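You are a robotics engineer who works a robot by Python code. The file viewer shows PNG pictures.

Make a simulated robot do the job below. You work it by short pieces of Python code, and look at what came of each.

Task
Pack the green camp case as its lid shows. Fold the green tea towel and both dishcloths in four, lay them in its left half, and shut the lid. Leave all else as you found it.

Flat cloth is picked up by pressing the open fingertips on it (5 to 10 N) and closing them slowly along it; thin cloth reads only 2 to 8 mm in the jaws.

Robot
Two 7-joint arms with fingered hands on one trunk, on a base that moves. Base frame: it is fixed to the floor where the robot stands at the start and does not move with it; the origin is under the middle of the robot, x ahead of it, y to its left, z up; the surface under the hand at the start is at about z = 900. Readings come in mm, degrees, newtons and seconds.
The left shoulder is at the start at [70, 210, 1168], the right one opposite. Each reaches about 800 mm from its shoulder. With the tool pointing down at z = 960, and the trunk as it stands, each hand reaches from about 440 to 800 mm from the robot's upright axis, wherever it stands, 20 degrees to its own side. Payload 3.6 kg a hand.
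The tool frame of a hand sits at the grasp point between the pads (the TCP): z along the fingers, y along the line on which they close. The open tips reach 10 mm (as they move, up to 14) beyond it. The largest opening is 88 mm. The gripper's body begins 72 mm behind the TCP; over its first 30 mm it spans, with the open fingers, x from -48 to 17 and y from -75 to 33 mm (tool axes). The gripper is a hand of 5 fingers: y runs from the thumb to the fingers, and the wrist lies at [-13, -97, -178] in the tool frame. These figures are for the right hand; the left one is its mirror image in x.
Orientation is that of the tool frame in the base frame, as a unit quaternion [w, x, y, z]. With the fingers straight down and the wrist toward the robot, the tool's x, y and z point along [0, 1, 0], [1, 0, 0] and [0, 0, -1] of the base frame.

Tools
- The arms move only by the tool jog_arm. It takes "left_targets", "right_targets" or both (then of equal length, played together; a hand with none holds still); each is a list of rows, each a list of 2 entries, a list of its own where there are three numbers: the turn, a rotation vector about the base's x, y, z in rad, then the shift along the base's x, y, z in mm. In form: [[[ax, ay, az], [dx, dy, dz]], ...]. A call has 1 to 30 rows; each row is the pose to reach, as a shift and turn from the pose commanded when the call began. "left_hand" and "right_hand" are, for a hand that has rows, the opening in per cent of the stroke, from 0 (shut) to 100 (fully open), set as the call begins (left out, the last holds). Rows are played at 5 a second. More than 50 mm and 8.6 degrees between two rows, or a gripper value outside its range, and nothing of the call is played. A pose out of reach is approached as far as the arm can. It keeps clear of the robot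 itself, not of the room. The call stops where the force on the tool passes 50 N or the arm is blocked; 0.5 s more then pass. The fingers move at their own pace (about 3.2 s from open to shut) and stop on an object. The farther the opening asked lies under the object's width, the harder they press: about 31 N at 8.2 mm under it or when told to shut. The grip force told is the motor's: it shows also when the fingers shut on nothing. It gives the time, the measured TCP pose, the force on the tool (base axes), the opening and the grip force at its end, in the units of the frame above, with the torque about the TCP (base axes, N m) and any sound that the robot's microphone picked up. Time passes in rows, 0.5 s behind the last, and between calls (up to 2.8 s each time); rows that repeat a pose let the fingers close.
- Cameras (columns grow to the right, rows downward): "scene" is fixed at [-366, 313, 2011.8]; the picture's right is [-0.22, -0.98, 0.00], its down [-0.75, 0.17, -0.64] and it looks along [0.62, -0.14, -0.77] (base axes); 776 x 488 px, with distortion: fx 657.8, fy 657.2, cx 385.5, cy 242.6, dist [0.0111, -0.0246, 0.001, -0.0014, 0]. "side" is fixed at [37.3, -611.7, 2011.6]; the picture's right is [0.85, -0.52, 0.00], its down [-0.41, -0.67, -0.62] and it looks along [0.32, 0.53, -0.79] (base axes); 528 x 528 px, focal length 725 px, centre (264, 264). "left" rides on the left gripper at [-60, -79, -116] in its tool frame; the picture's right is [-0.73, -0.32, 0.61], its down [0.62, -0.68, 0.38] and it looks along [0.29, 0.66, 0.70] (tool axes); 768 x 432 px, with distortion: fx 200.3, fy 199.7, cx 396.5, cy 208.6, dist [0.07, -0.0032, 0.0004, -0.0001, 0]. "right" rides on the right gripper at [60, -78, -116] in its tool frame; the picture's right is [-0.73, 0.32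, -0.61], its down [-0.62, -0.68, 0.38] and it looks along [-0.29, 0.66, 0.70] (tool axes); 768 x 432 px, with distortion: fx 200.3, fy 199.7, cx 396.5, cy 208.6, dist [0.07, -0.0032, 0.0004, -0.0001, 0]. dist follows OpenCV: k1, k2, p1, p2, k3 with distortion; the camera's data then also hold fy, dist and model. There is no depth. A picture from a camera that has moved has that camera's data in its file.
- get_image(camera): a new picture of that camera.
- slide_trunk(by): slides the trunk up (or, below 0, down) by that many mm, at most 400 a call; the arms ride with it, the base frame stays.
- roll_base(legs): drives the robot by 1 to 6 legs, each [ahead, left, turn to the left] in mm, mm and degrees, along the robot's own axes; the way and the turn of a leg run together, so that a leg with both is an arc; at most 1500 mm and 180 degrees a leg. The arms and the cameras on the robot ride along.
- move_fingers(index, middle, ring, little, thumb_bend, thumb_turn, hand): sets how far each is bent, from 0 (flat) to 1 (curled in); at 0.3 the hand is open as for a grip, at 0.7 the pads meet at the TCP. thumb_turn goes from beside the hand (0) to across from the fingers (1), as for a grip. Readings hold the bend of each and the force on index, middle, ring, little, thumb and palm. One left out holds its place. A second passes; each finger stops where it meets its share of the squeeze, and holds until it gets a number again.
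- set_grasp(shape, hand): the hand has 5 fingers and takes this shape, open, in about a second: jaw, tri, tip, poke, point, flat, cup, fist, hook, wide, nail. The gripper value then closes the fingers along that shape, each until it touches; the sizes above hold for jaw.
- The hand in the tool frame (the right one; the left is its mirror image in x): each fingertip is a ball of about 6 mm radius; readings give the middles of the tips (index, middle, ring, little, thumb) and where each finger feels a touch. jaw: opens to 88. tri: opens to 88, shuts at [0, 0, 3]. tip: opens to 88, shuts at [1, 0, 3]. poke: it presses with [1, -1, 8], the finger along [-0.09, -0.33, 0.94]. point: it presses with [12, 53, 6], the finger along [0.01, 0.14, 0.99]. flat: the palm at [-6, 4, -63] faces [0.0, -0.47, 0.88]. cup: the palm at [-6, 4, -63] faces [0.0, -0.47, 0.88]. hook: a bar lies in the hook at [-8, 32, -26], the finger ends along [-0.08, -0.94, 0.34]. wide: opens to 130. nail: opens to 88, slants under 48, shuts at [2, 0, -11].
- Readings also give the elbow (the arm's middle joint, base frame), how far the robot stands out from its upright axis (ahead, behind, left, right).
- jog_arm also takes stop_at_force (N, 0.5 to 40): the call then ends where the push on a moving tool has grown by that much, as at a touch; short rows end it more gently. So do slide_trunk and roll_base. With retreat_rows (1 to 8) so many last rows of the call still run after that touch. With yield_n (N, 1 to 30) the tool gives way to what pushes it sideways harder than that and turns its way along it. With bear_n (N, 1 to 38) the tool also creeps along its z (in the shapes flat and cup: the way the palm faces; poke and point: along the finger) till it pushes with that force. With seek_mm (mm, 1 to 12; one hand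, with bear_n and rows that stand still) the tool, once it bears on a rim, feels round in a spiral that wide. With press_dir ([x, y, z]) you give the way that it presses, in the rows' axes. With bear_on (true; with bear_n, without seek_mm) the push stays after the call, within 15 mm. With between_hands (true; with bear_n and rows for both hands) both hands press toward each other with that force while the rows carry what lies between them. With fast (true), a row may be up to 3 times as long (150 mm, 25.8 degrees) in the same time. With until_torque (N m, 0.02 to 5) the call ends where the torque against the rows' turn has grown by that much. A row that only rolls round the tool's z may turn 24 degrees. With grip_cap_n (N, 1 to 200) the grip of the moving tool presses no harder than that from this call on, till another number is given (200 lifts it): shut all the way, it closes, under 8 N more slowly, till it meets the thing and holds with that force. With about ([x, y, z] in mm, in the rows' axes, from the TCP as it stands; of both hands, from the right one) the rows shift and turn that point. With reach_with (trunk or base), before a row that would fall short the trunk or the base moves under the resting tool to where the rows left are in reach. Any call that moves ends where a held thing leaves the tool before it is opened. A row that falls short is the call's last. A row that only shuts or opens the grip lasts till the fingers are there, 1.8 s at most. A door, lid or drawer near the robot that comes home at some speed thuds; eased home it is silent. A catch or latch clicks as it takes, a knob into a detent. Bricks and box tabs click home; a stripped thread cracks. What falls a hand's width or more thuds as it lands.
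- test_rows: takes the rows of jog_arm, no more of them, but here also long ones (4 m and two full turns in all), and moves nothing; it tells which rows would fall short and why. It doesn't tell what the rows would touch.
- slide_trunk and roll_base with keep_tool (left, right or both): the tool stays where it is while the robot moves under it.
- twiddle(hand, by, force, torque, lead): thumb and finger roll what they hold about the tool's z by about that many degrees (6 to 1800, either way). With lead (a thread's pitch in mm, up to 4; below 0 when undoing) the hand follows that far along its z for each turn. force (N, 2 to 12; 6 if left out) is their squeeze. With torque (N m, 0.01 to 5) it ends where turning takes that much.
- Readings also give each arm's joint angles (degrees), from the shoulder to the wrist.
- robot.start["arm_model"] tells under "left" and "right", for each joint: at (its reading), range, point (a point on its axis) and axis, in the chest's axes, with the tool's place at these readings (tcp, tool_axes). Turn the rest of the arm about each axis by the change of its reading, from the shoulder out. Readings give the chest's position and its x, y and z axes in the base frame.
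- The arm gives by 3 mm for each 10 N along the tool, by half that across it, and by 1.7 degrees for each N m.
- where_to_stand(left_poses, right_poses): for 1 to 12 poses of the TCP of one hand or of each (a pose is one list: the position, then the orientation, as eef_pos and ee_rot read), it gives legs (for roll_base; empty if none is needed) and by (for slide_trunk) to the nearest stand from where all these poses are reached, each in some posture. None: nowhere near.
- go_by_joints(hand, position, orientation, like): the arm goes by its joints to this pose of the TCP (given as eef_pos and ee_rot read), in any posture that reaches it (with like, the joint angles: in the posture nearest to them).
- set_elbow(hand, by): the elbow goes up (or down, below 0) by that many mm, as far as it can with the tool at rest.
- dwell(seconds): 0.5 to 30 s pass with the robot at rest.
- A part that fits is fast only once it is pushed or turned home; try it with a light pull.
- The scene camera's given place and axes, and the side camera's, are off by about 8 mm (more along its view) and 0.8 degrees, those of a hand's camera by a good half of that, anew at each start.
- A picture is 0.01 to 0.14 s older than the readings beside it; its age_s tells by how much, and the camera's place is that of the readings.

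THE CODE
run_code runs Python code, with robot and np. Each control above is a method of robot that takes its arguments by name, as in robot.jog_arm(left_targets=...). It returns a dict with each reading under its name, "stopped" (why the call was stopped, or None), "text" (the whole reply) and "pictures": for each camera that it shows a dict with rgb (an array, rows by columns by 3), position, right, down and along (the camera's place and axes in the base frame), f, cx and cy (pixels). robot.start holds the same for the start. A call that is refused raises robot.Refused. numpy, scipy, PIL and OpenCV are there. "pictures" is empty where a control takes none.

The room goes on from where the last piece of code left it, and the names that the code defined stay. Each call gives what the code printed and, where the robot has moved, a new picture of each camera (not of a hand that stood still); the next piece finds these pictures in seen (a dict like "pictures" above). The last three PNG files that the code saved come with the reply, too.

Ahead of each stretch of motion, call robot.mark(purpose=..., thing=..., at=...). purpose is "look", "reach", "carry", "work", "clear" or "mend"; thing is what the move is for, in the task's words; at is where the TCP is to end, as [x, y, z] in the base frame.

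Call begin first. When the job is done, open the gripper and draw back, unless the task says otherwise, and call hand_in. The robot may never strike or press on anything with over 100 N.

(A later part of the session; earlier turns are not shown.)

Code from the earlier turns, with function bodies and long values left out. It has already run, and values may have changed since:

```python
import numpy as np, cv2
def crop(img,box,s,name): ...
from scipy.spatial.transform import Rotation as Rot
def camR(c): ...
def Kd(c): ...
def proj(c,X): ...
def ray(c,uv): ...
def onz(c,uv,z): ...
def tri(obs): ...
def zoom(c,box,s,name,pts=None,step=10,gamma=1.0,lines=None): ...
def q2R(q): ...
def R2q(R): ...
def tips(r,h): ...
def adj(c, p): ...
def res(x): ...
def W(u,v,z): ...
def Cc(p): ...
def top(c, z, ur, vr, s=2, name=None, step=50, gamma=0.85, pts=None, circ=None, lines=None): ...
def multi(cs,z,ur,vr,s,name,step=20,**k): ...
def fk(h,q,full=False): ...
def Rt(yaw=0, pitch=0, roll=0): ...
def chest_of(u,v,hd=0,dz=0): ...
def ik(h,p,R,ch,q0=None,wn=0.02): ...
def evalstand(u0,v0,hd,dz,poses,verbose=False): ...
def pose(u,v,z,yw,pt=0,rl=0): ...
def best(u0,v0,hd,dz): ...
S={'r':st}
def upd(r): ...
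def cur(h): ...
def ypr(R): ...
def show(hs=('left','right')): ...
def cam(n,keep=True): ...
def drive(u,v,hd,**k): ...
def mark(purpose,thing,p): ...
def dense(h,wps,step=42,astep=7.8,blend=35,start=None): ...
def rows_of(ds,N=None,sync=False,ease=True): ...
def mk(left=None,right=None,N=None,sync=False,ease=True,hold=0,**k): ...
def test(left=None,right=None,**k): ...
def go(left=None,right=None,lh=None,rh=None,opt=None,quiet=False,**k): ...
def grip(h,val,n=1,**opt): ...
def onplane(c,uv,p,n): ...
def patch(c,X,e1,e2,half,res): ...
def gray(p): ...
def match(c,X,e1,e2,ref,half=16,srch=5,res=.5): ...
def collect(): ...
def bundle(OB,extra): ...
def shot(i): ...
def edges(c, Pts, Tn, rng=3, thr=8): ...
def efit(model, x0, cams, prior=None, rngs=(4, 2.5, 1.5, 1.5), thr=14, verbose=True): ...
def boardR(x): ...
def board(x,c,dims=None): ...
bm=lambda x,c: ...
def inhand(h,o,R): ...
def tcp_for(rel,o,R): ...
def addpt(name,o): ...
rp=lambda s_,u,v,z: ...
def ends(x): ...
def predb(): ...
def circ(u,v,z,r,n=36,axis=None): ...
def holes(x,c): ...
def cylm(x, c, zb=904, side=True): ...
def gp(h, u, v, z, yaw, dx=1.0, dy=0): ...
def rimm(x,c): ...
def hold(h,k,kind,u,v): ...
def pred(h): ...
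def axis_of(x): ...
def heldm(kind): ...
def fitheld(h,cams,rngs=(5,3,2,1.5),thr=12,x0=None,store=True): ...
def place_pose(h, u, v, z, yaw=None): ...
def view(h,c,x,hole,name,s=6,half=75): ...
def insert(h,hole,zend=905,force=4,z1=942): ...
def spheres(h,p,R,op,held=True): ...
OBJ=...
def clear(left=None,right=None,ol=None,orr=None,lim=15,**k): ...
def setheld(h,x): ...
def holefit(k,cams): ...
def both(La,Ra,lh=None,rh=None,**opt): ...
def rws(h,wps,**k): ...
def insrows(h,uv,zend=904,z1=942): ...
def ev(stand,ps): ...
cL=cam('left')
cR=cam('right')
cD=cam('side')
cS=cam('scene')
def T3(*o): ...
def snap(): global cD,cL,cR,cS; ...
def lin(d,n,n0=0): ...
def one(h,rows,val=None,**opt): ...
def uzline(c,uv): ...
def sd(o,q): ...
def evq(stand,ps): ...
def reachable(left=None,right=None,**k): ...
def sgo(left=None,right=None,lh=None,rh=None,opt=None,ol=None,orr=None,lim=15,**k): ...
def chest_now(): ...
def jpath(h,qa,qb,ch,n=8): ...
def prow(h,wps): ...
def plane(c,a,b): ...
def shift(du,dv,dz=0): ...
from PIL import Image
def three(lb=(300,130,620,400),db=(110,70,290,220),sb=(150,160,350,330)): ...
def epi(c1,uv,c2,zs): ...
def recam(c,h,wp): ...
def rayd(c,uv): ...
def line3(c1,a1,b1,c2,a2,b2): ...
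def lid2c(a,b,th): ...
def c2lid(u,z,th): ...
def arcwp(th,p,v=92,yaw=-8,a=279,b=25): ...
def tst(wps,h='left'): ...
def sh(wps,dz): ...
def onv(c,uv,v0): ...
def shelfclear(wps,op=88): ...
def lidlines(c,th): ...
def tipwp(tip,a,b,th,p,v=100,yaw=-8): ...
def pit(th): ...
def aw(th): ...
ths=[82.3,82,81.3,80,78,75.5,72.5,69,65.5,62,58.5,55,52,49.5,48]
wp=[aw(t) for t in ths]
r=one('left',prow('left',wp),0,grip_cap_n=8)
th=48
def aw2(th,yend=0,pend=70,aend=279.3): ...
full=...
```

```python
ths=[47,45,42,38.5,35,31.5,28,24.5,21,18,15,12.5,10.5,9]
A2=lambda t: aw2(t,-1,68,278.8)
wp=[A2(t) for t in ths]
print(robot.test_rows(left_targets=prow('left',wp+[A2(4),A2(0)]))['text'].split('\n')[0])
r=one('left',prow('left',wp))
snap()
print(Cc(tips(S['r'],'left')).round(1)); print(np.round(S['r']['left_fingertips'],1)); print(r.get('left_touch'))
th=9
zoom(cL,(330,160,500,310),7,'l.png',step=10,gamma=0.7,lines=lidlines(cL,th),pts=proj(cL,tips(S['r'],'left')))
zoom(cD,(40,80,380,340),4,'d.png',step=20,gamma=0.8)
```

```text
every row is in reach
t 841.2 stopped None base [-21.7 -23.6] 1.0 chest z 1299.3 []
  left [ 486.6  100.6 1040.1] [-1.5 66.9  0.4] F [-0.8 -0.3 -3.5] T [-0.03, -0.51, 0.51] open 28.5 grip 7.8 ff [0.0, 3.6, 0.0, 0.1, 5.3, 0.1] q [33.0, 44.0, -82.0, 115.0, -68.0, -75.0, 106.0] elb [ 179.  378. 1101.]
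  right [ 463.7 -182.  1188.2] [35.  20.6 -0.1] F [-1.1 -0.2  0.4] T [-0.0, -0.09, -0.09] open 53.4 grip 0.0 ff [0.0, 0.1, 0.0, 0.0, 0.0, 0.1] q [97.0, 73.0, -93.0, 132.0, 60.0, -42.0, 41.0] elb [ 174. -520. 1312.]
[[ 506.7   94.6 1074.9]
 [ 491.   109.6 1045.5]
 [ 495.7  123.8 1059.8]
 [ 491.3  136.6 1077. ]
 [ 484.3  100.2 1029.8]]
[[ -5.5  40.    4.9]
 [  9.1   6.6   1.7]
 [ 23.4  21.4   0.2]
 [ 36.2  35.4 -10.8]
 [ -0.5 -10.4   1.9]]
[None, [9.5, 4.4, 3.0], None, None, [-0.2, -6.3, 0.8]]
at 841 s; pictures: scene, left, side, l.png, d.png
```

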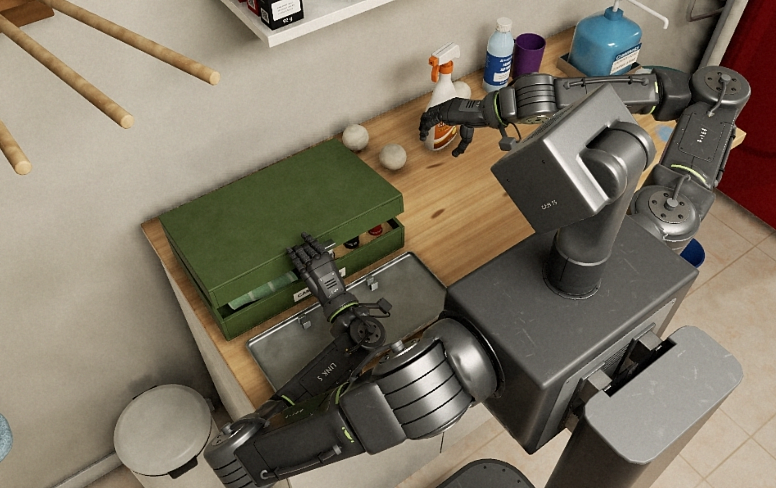

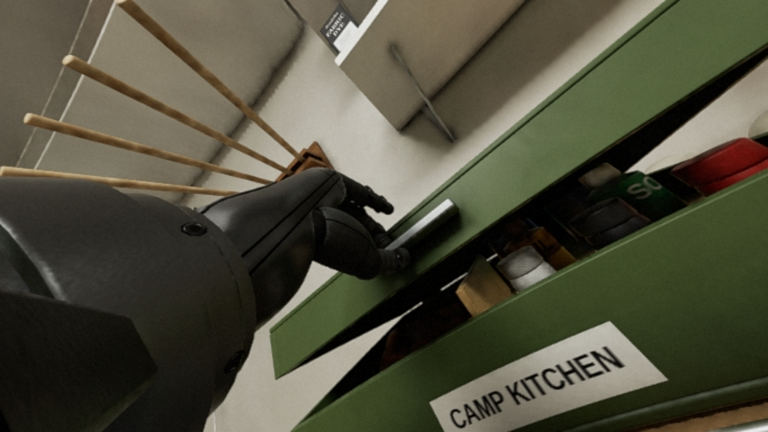

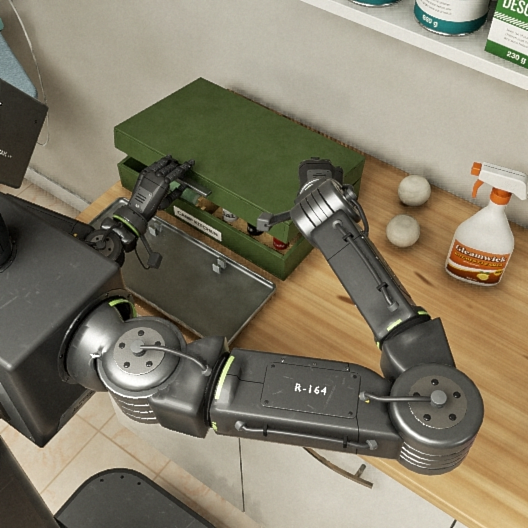

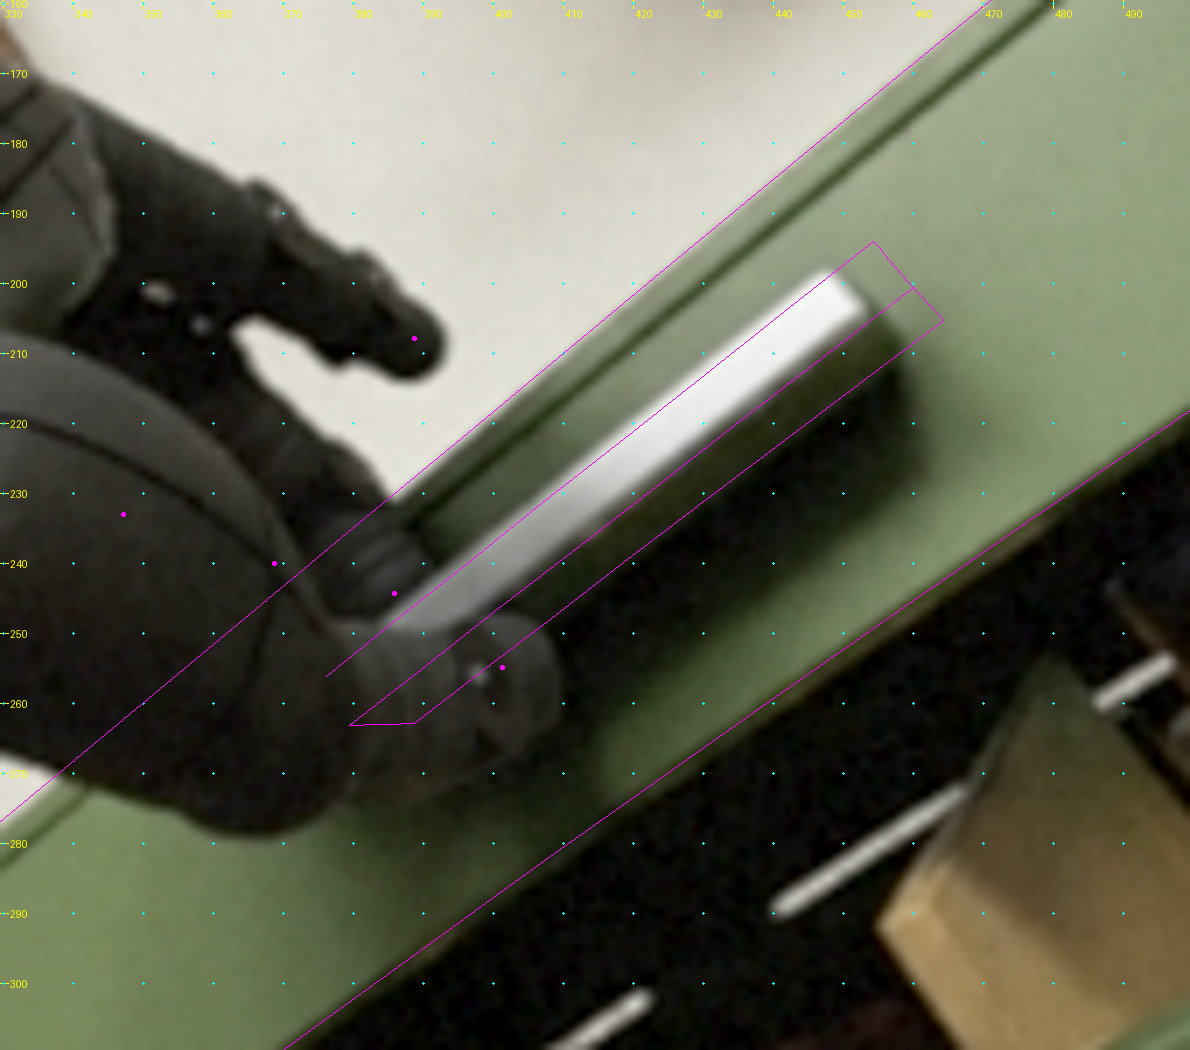

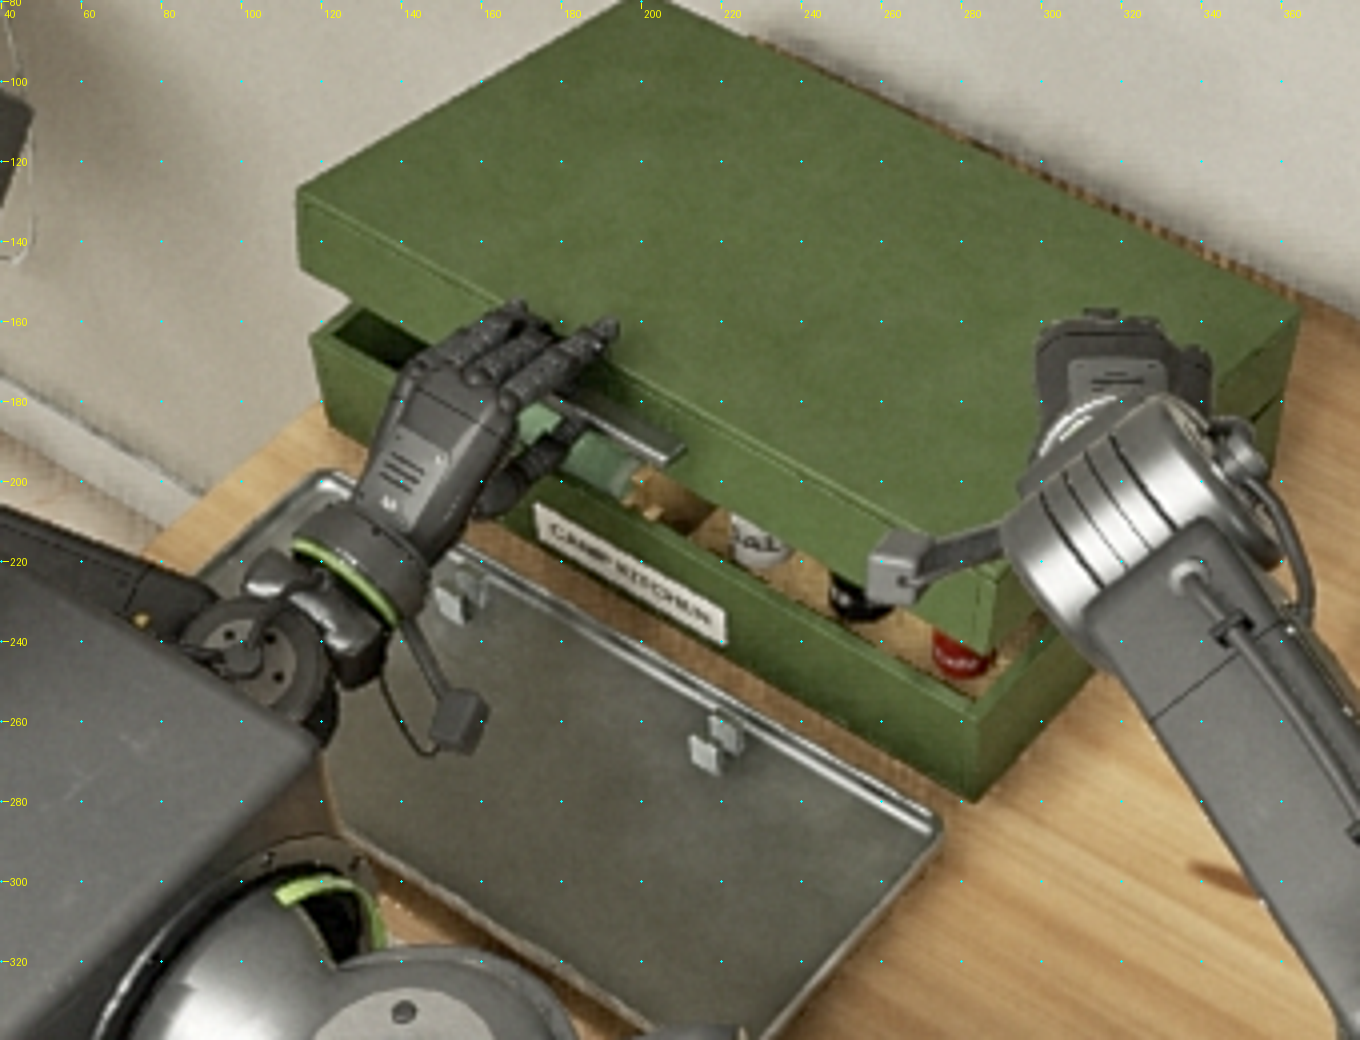

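```python
am=robot.start['arm_model']['left']; r=S['r']
def fk(q):
    R=np.eye(3); t=np.zeros(3); out=[]
    for i in range(7):
        p=R@np.array(am['point'][i],float)+t; a=R@np.array(am['axis'][i],float); out.append((p,a))
        Ri=Rot.from_rotvec(a/np.linalg.norm(a)*np.radians(q[i]-am['at'][i])).as_matrix()
        R=Ri@R; t=Ri@(t-p)+p
    return out,R@np.array(am['tcp'],float)+t
Ax=np.array(r['chest axes']).T; cp=np.array(r['chest position'])
J,tcp=fk(r['left_joint angles'])
print(Cc(cp+Ax@tcp))
for p,a in J: print(Cc(cp+Ax@p).round(0),Cc(Ax@a).round(2))
print(am['range'])
zoom(cS,(220,220,440,420),5,'s.png',step=20,gamma=0.7)
zoom(cR,(0,0,384,330),4,'r.png',step=20,gamma=0.7)
```

```text
[ 484.9   99.4 1041.4]
[  48.  115. 1299.] [ 0. -1. -0.]
[  47.  183. 1300.] [0.8 0.  0.6]
[  82.  247. 1245.] [-0.4 -0.7  0.6]
[ 180.  378. 1102.] [-0.8 -0.1 -0.6]
[ 224.  301. 1061.] [-0.3  0.9  0.2]
[ 284.  116. 1022.] [ 0.2  0.3 -0.9]
[ 337.  115. 1035.] [-1.   0.  -0.2]
[[-66.0, 170.0], [-23.0, 147.0], [-147.0, 147.0], [2.0, 144.0], [-164.0, 164.0], [-81.0, 81.0], [-172.0, 172.0]]
at 841 s; pictures: s.png, r.png
```

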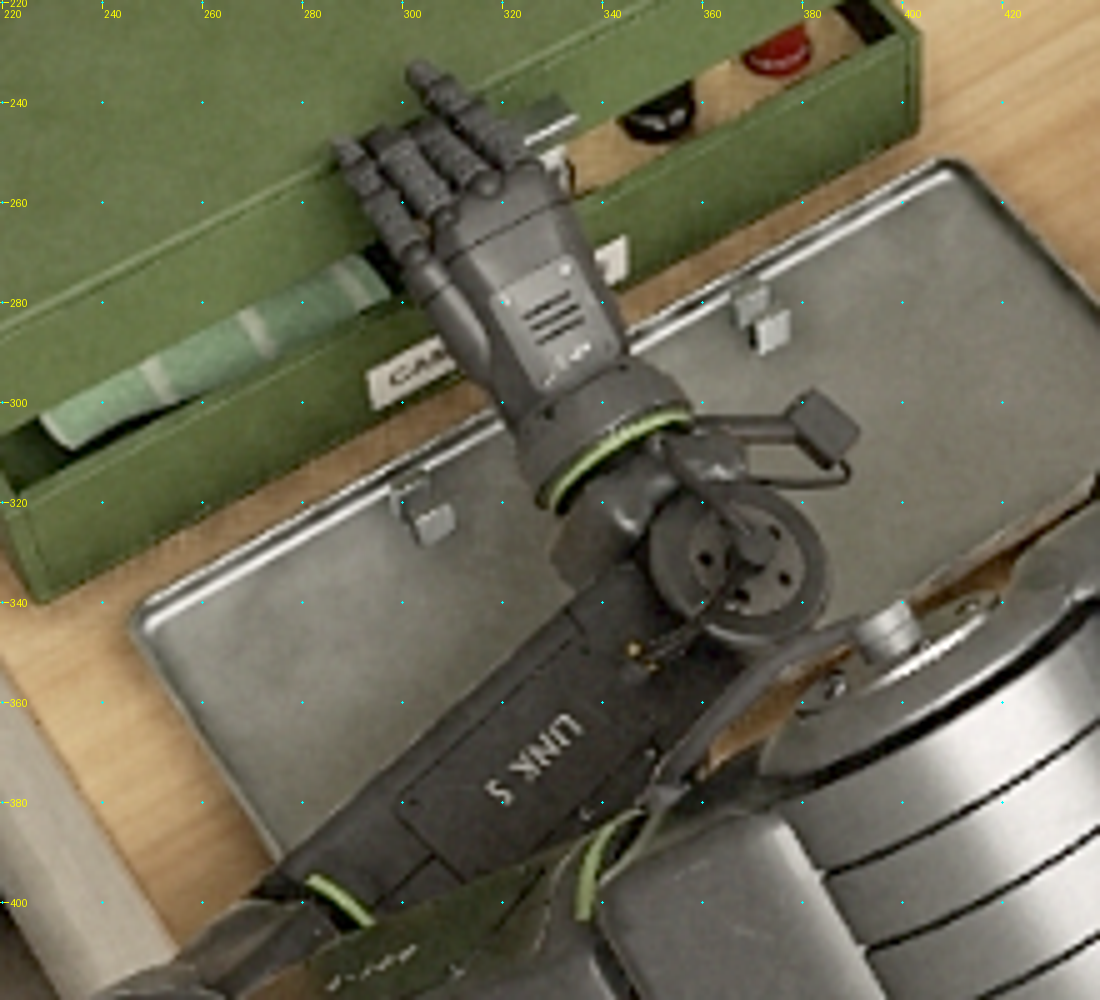

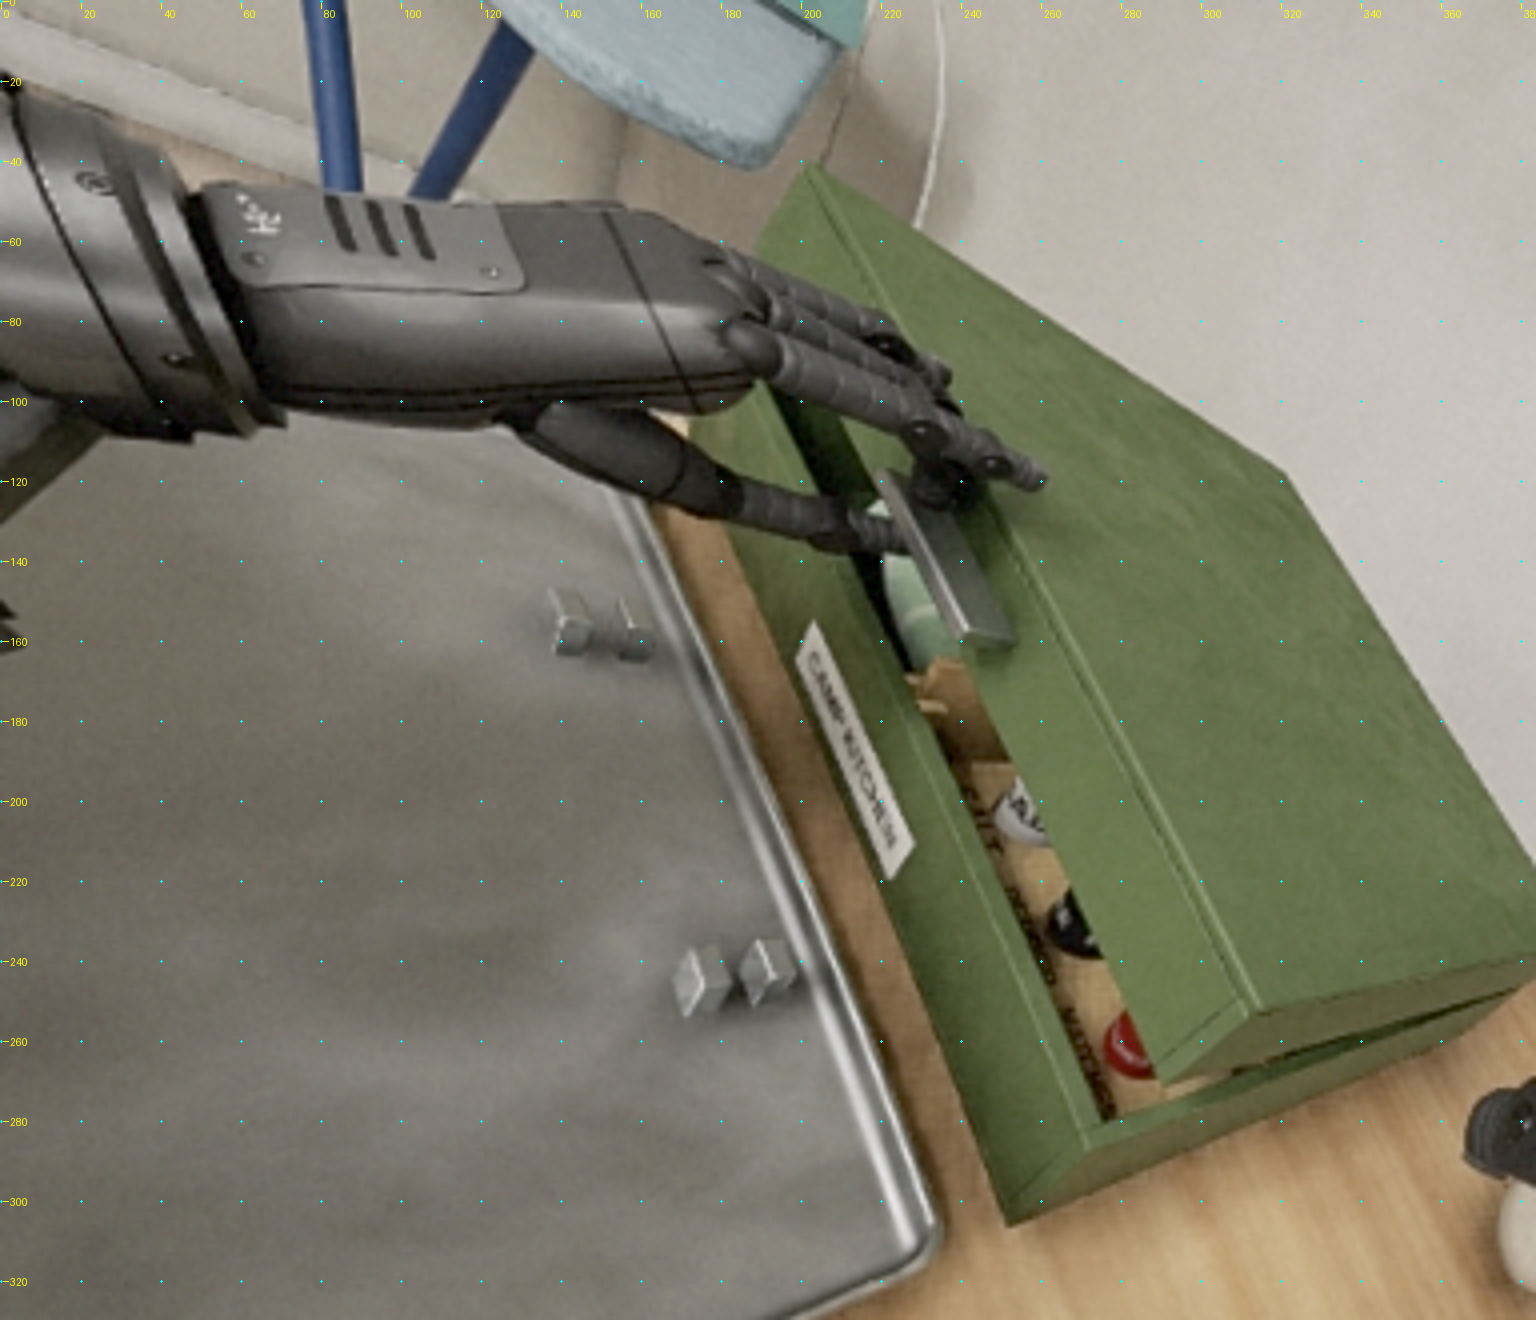

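```python
wp=[arcwp(t,67.2,v=100.5,yaw=float(np.interp(t,[3,9],[1,-1])),a=279.2,b=27.4) for t in (8,7,6,5,4,3,2.2,1.5,0.9,0.4,0,-0.4,-0.8)]
print(robot.test_rows(left_targets=prow('left',wp))['text'].split('\n')[0])
r=one('left',prow('left',wp),stop_at_force=6)
print([l for l in r['text'].split('\n') if 'sound' in l.lower() or 'heard' in l.lower() or 'click' in l.lower() or 'thud' in l.lower()])
snap()
print(Cc(tips(S['r'],'left')).round(1)); print(r.get('left_touch'))
zoom(cL,(250,60,768,432),3,'l.png',step=50,gamma=0.7)
zoom(cR,(120,20,400,330),4,'r.png',step=20,gamma=0.7)
```

```text
every row is in reach
t 844.2 stopped None base [-21.7 -23.6] 1.0 chest z 1299.3 []
  left [478.1 100.7 995. ] [ 1.2 67.2 -0.2] F [-1.9 -1.8 -0.1] T [0.03, -0.57, 0.57] open 28.5 grip 8.4 ff [0.1, 8.1, 0.0, 0.0, 4.6, 0.1] q [18.0, 38.0, -68.0, 107.0, -80.0, -68.0, 109.0] elb [ 134.  353. 1057.]
  right [ 463.  -182.8 1188.5] [35.  20.6 -0.1] F [-0.8 -0.1  0.4] T [-0.01, -0.06, -0.08] open 53.4 grip 0.0 ff [0.0, 0.0, 0.1, 0.0, 0.0, 0.0] q [97.0, 73.0, -93.0, 132.0, 60.0, -42.0, 41.0] elb [ 175. -519. 1312.]
[]
[[ 498.2   95.6 1030. ]
 [ 484.1  110.2 1001.7]
 [ 486.1  124.3 1014.6]
 [ 481.2  137.  1031.8]
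 [ 476.2   99.4  986.2]]
[None, [10.8, 7.2, 7.9], None, None, [-1.6, -5.3, -0.3]]
at 844 s; pictures: scene, left, side, l.png, r.png
```

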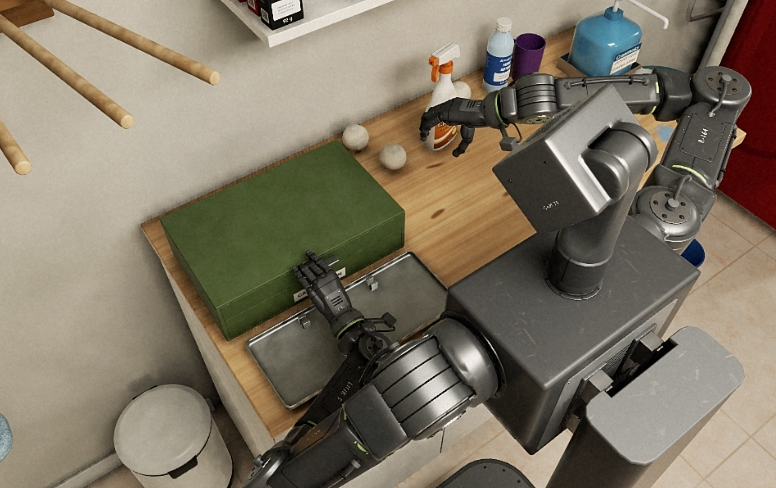

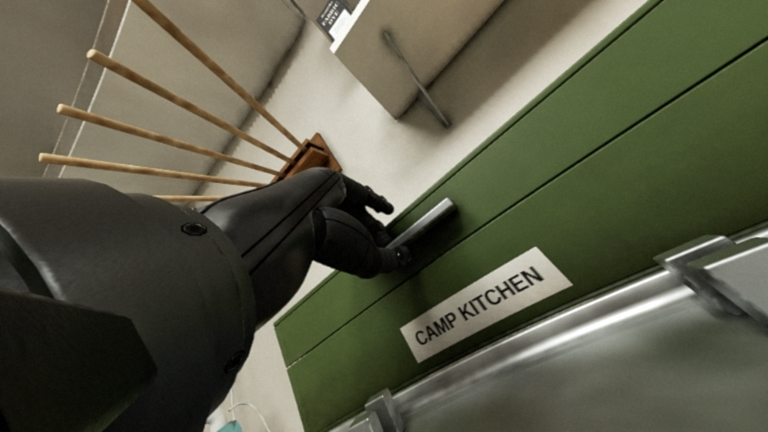

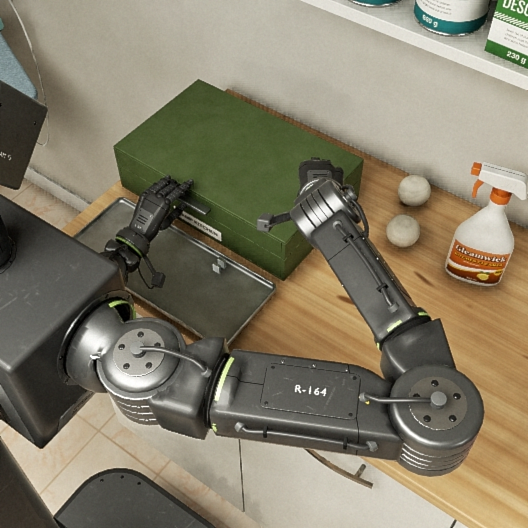

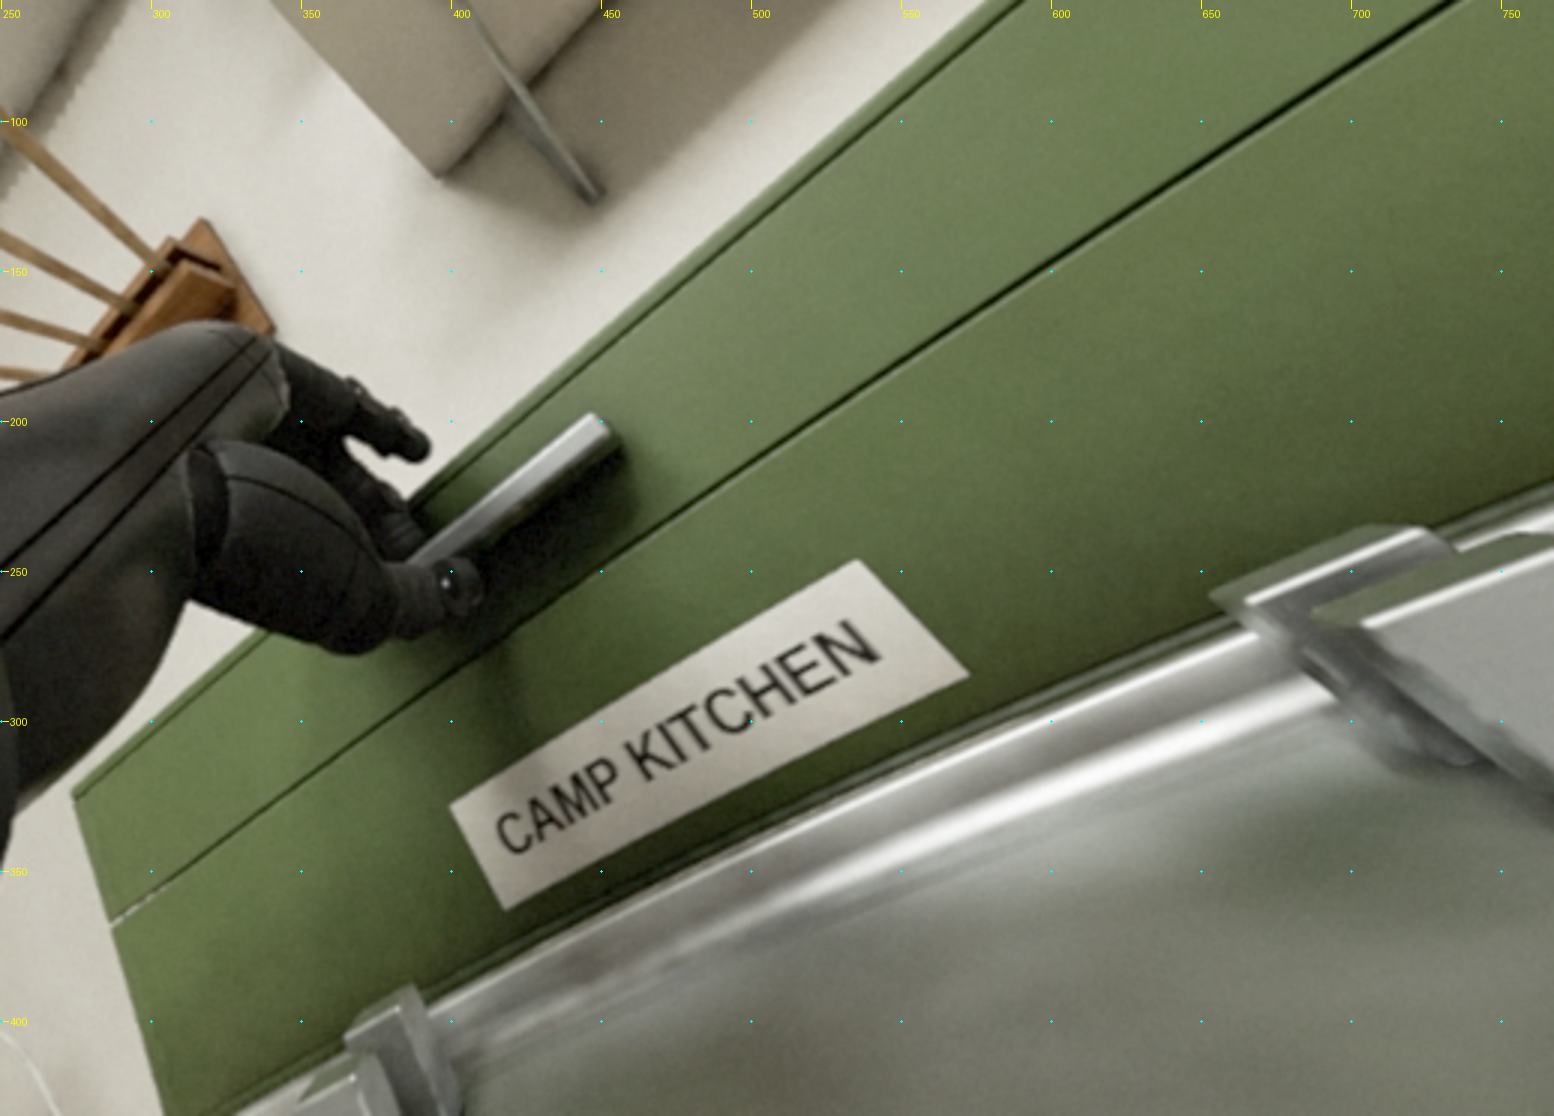

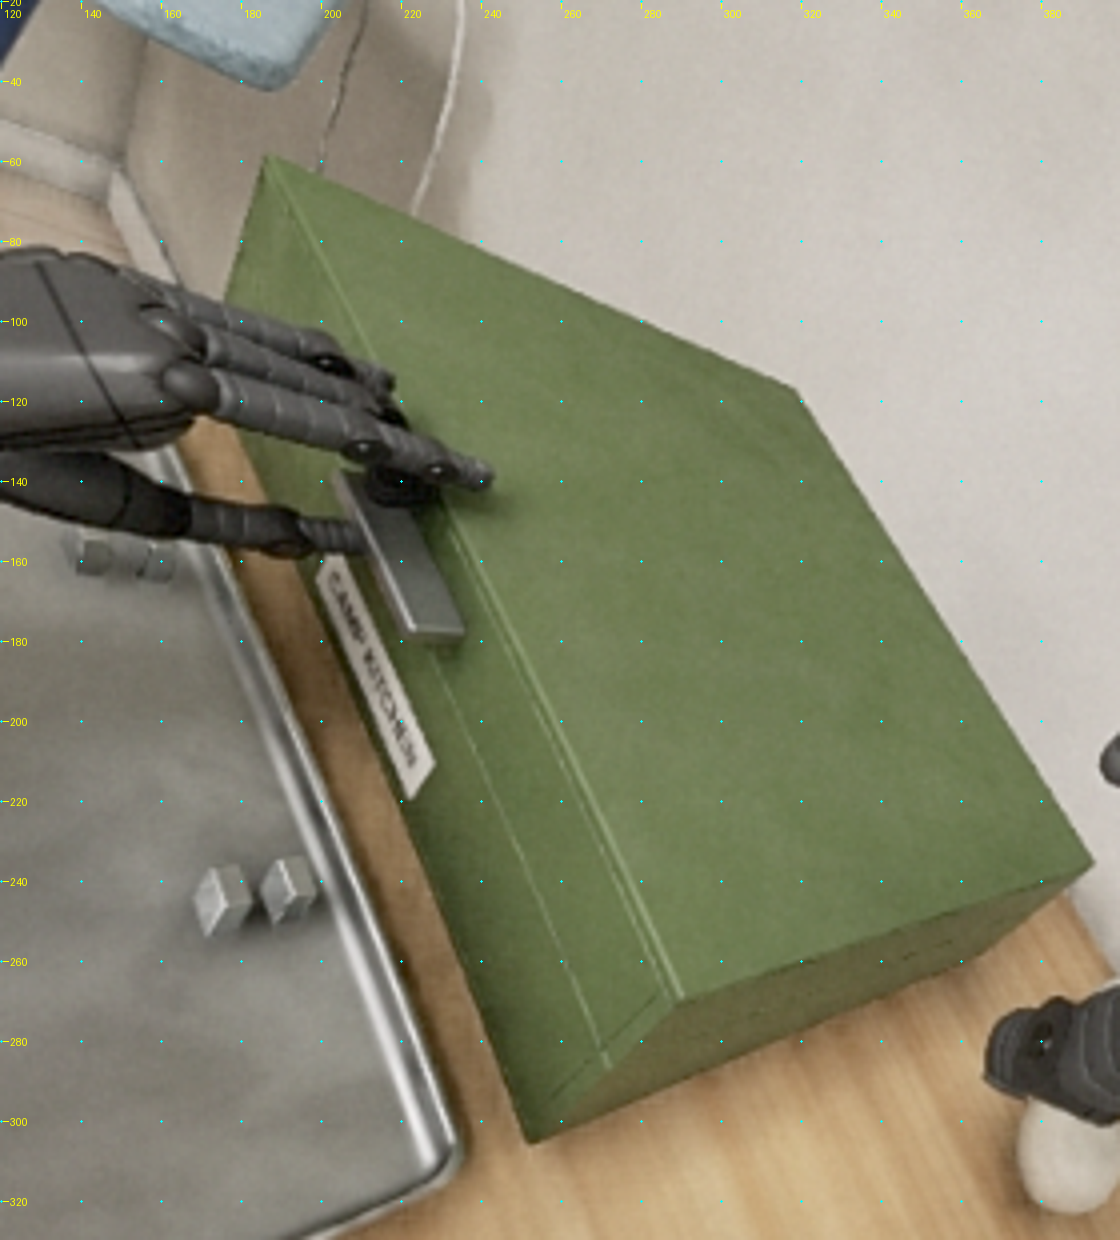

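```python
OBJ['case']=('box',(491,758),(-129,289),1018)
wp=[(478,100.7,995.5,1,67.2,0),(476,100.7,996,1,67.2,0),(472,100.7,996,1,67,0),(466,101,996.5,1,66.5,0),(459,102,999,0,65,0),(453,106,1012,0,61,0),(448,116,1036,0,55,0),(444,130,1068,0,48,0),(441,148,1102,0,41,0),(439,166,1134,0,34,0),(438,180,1158,0,28,0),(438,188,1172,0,25,0)]
print(robot.test_rows(left_targets=prow('left',wp))['text'].split('\n')[0])
clear(left=wp[3:],ol=35,lim=25)
ok=robot.test_rows(left_targets=prow('left',wp))['text'].startswith('every row')
if ok:
    mark('clear','lid of the green camp case',wp[-1])
    r=one('left',prow('left',wp),80)
    snap()
    zoom(cS,(100,60,520,420),3,'s.png',step=0)
    zoom(cD,(40,40,528,400),3,'d.png',step=0)
```

```text
left hand would fall short: row 10, 11, 12 (row 10: joint 4 at its end (1 is at the shoulder); short by 35.0 mm and 6.0 degrees; the last pose is in reach with the trunk moved by -100.0 mm; with reach_with the robot looks for a place from which the rows are in reach)
8 rows; hands apart 275 {('left', 'wF'): (14.9, 0.0, 8.0), ('left', 'tray'): (20.5, 0.0, 14.0), ('left', 'clips'): (24.7, 0.0, 10.0), ('left', 'case'): (-5.1, 0.0, 0.0)}
left hand would fall short: row 5, 6, 7, 8 (row 5: joint 4 at its end (1 is at the shoulder); short by 11.0 mm and 2.0 degrees; the last pose is in reach with the trunk moved by -100.0 mm; with reach_with the robot looks for a place from which the rows are in reach)
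at 844 s; pictures: scene, side
```

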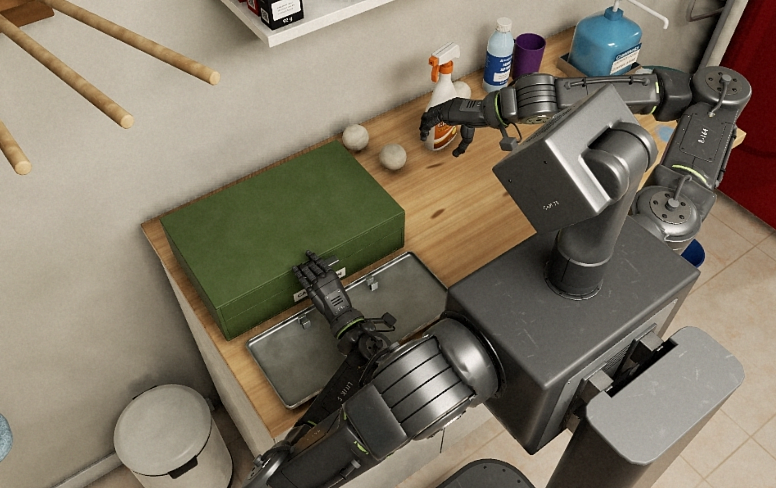

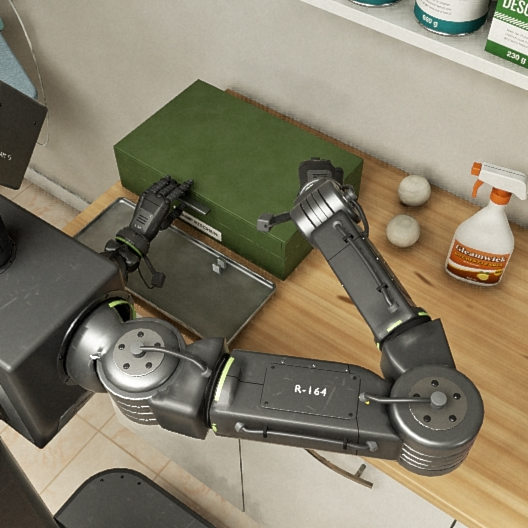

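```python
wp=[(478,100.7,995.5,1,67.2,0),(475,100.7,996,1,67.2,0),(470,100.7,996,1,67,0),(464,101,996.5,1,66.5,0),(457,102,999,0,65,0),(452,106,1012,0,61,0),(450,116,1036,0,55,0),(452,130,1068,0,48,0),(460,148,1102,0,41,0),(470,166,1134,0,33,0),(477,180,1158,0,26,0),(481,188,1172,0,21,0)]
t=robot.test_rows(left_targets=prow('left',wp))['text']; print(t.split('\n')[0])
if t.startswith('every row'):
    mark('clear','lid of the green camp case',wp[-1])
    r=one('left',prow('left',wp),80)
    snap()
    zoom(cS,(100,60,520,420),3,'s.png',step=0)
    zoom(cD,(40,40,528,400),3,'d.png',step=0)
```

```text
every row is in reach
t 847.9 stopped None base [-21.7 -23.6] 1.0 chest z 1298.3 []
  left [ 483.4  186.6 1169.9] [ 0.  20.7  0.1] F [-0.4 -1.2 -0.6] T [0.12, -0.11, 0.14] open 70.6 grip 0.0 ff [0.0, 0.1, 0.0, 0.1, 0.1, 0.1] q [55.0, 61.0, -49.0, 135.0, 33.0, -81.0, 62.0] elb [ 190.  443. 1217.]
  right [ 463.7 -182.5 1188.3] [34.9 20.5 -0.1] F [-1.1  0.  -0.4] T [0.02, -0.15, -0.12] open 53.4 grip 0.1 ff [0.0, 0.1, 0.0, 0.0, 0.0, 0.0] q [97.0, 73.0, -93.0, 132.0, 61.0, -42.0, 41.0] elb [ 174. -520. 1312.]
at 848 s; pictures: scene, left, side, s.png, d.png
```

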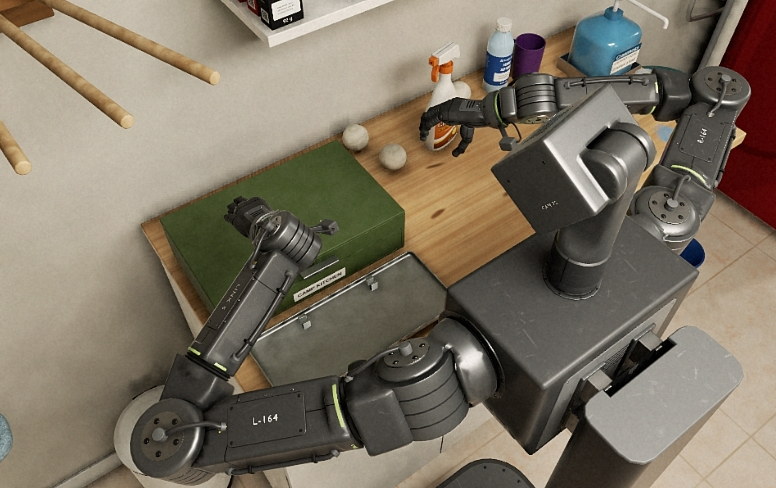

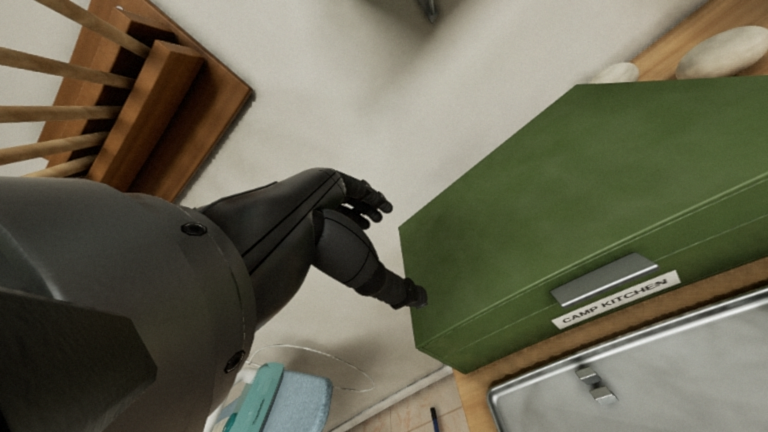

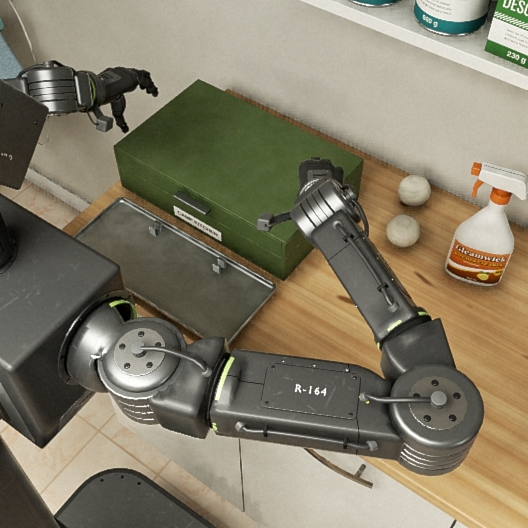

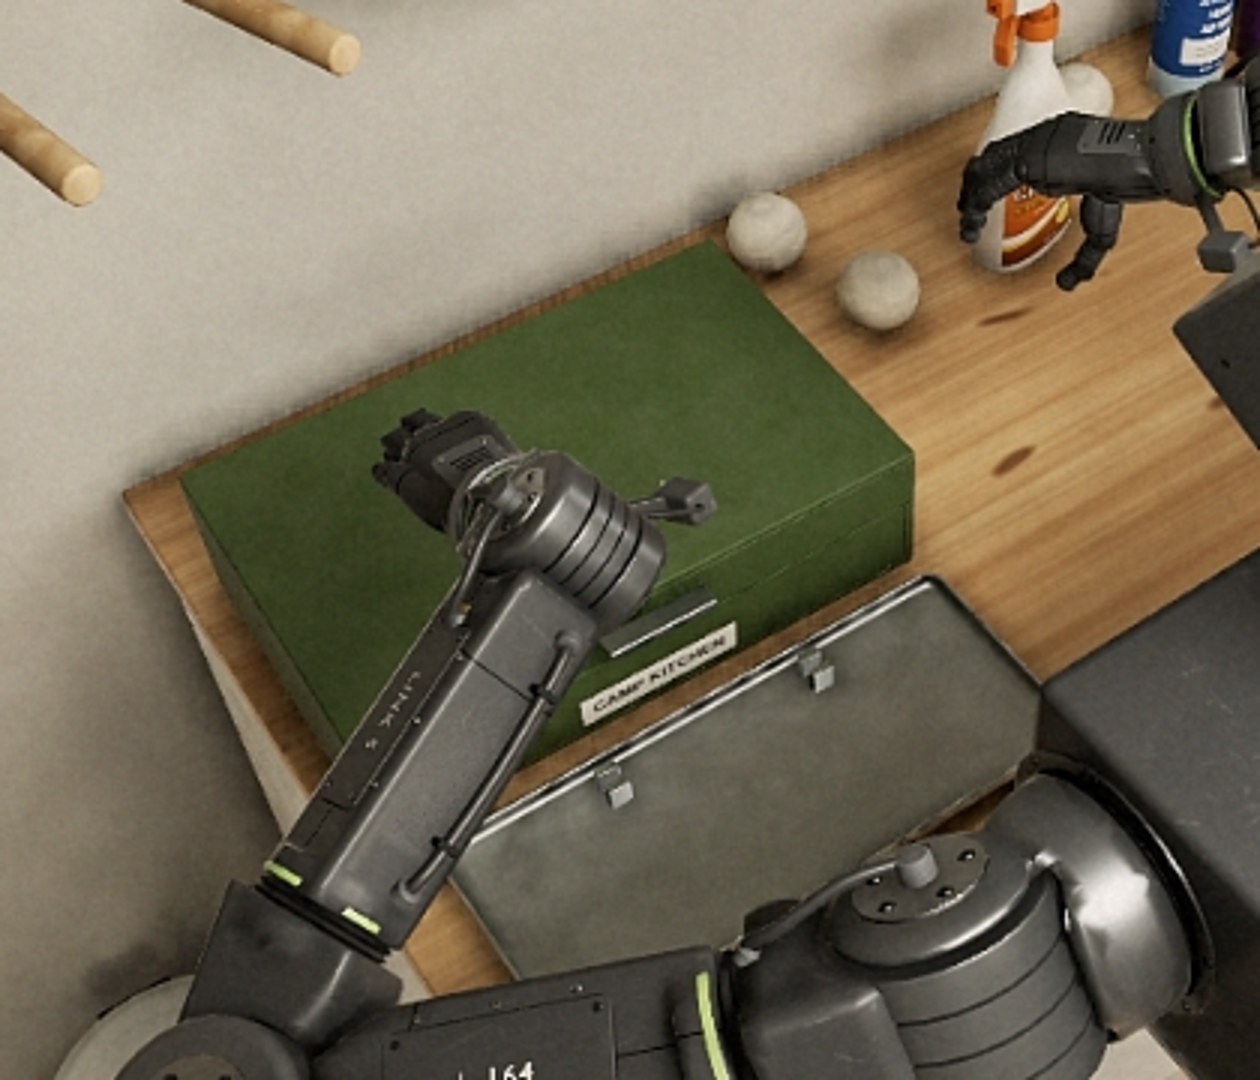

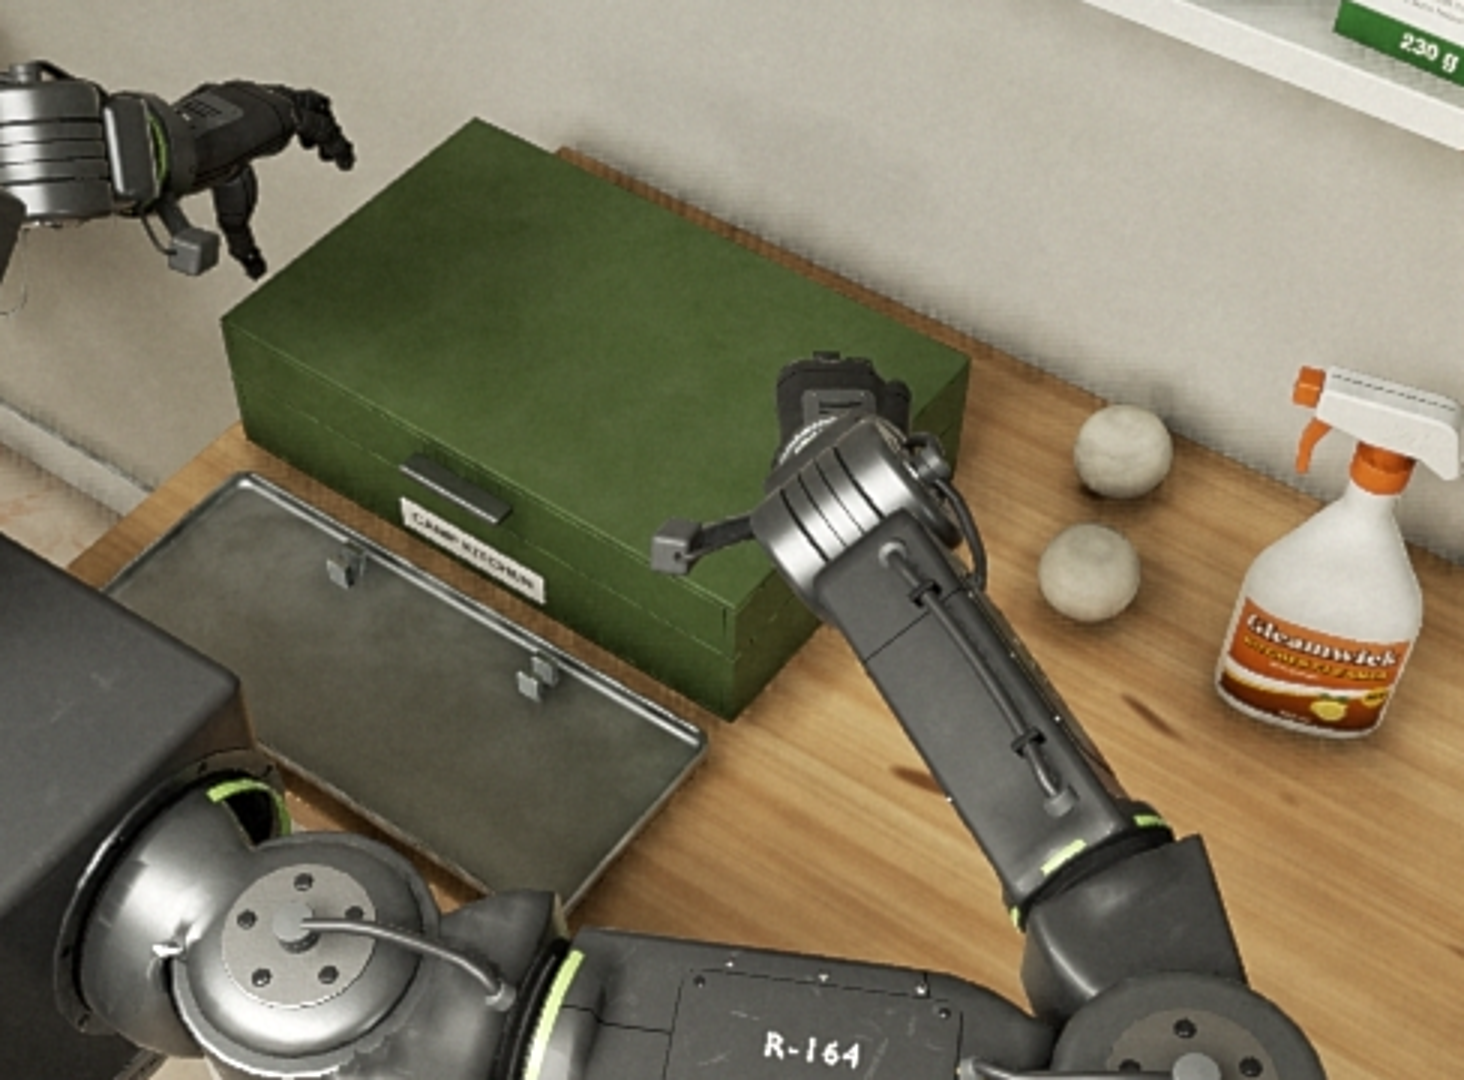

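```python
P0=robot.start['pictures']
a=np.concatenate([P0['scene']['rgb'],cS['rgb']],0); Image.fromarray(a).resize((1164,1464),Image.BICUBIC).save('cmp_s.png')
b=np.concatenate([P0['side']['rgb'],cD['rgb']],1); Image.fromarray(b).resize((1584,792),Image.BICUBIC).save('cmp_d.png')
print(Cc(tips(S['r'],'left')).round(0)[:,2].min(),Cc(tips(S['r'],'right')).round(0)[:,2].min())
```

```text
1152.0 1174.0
at 848 s; pictures: cmp_s.png, cmp_d.png
```

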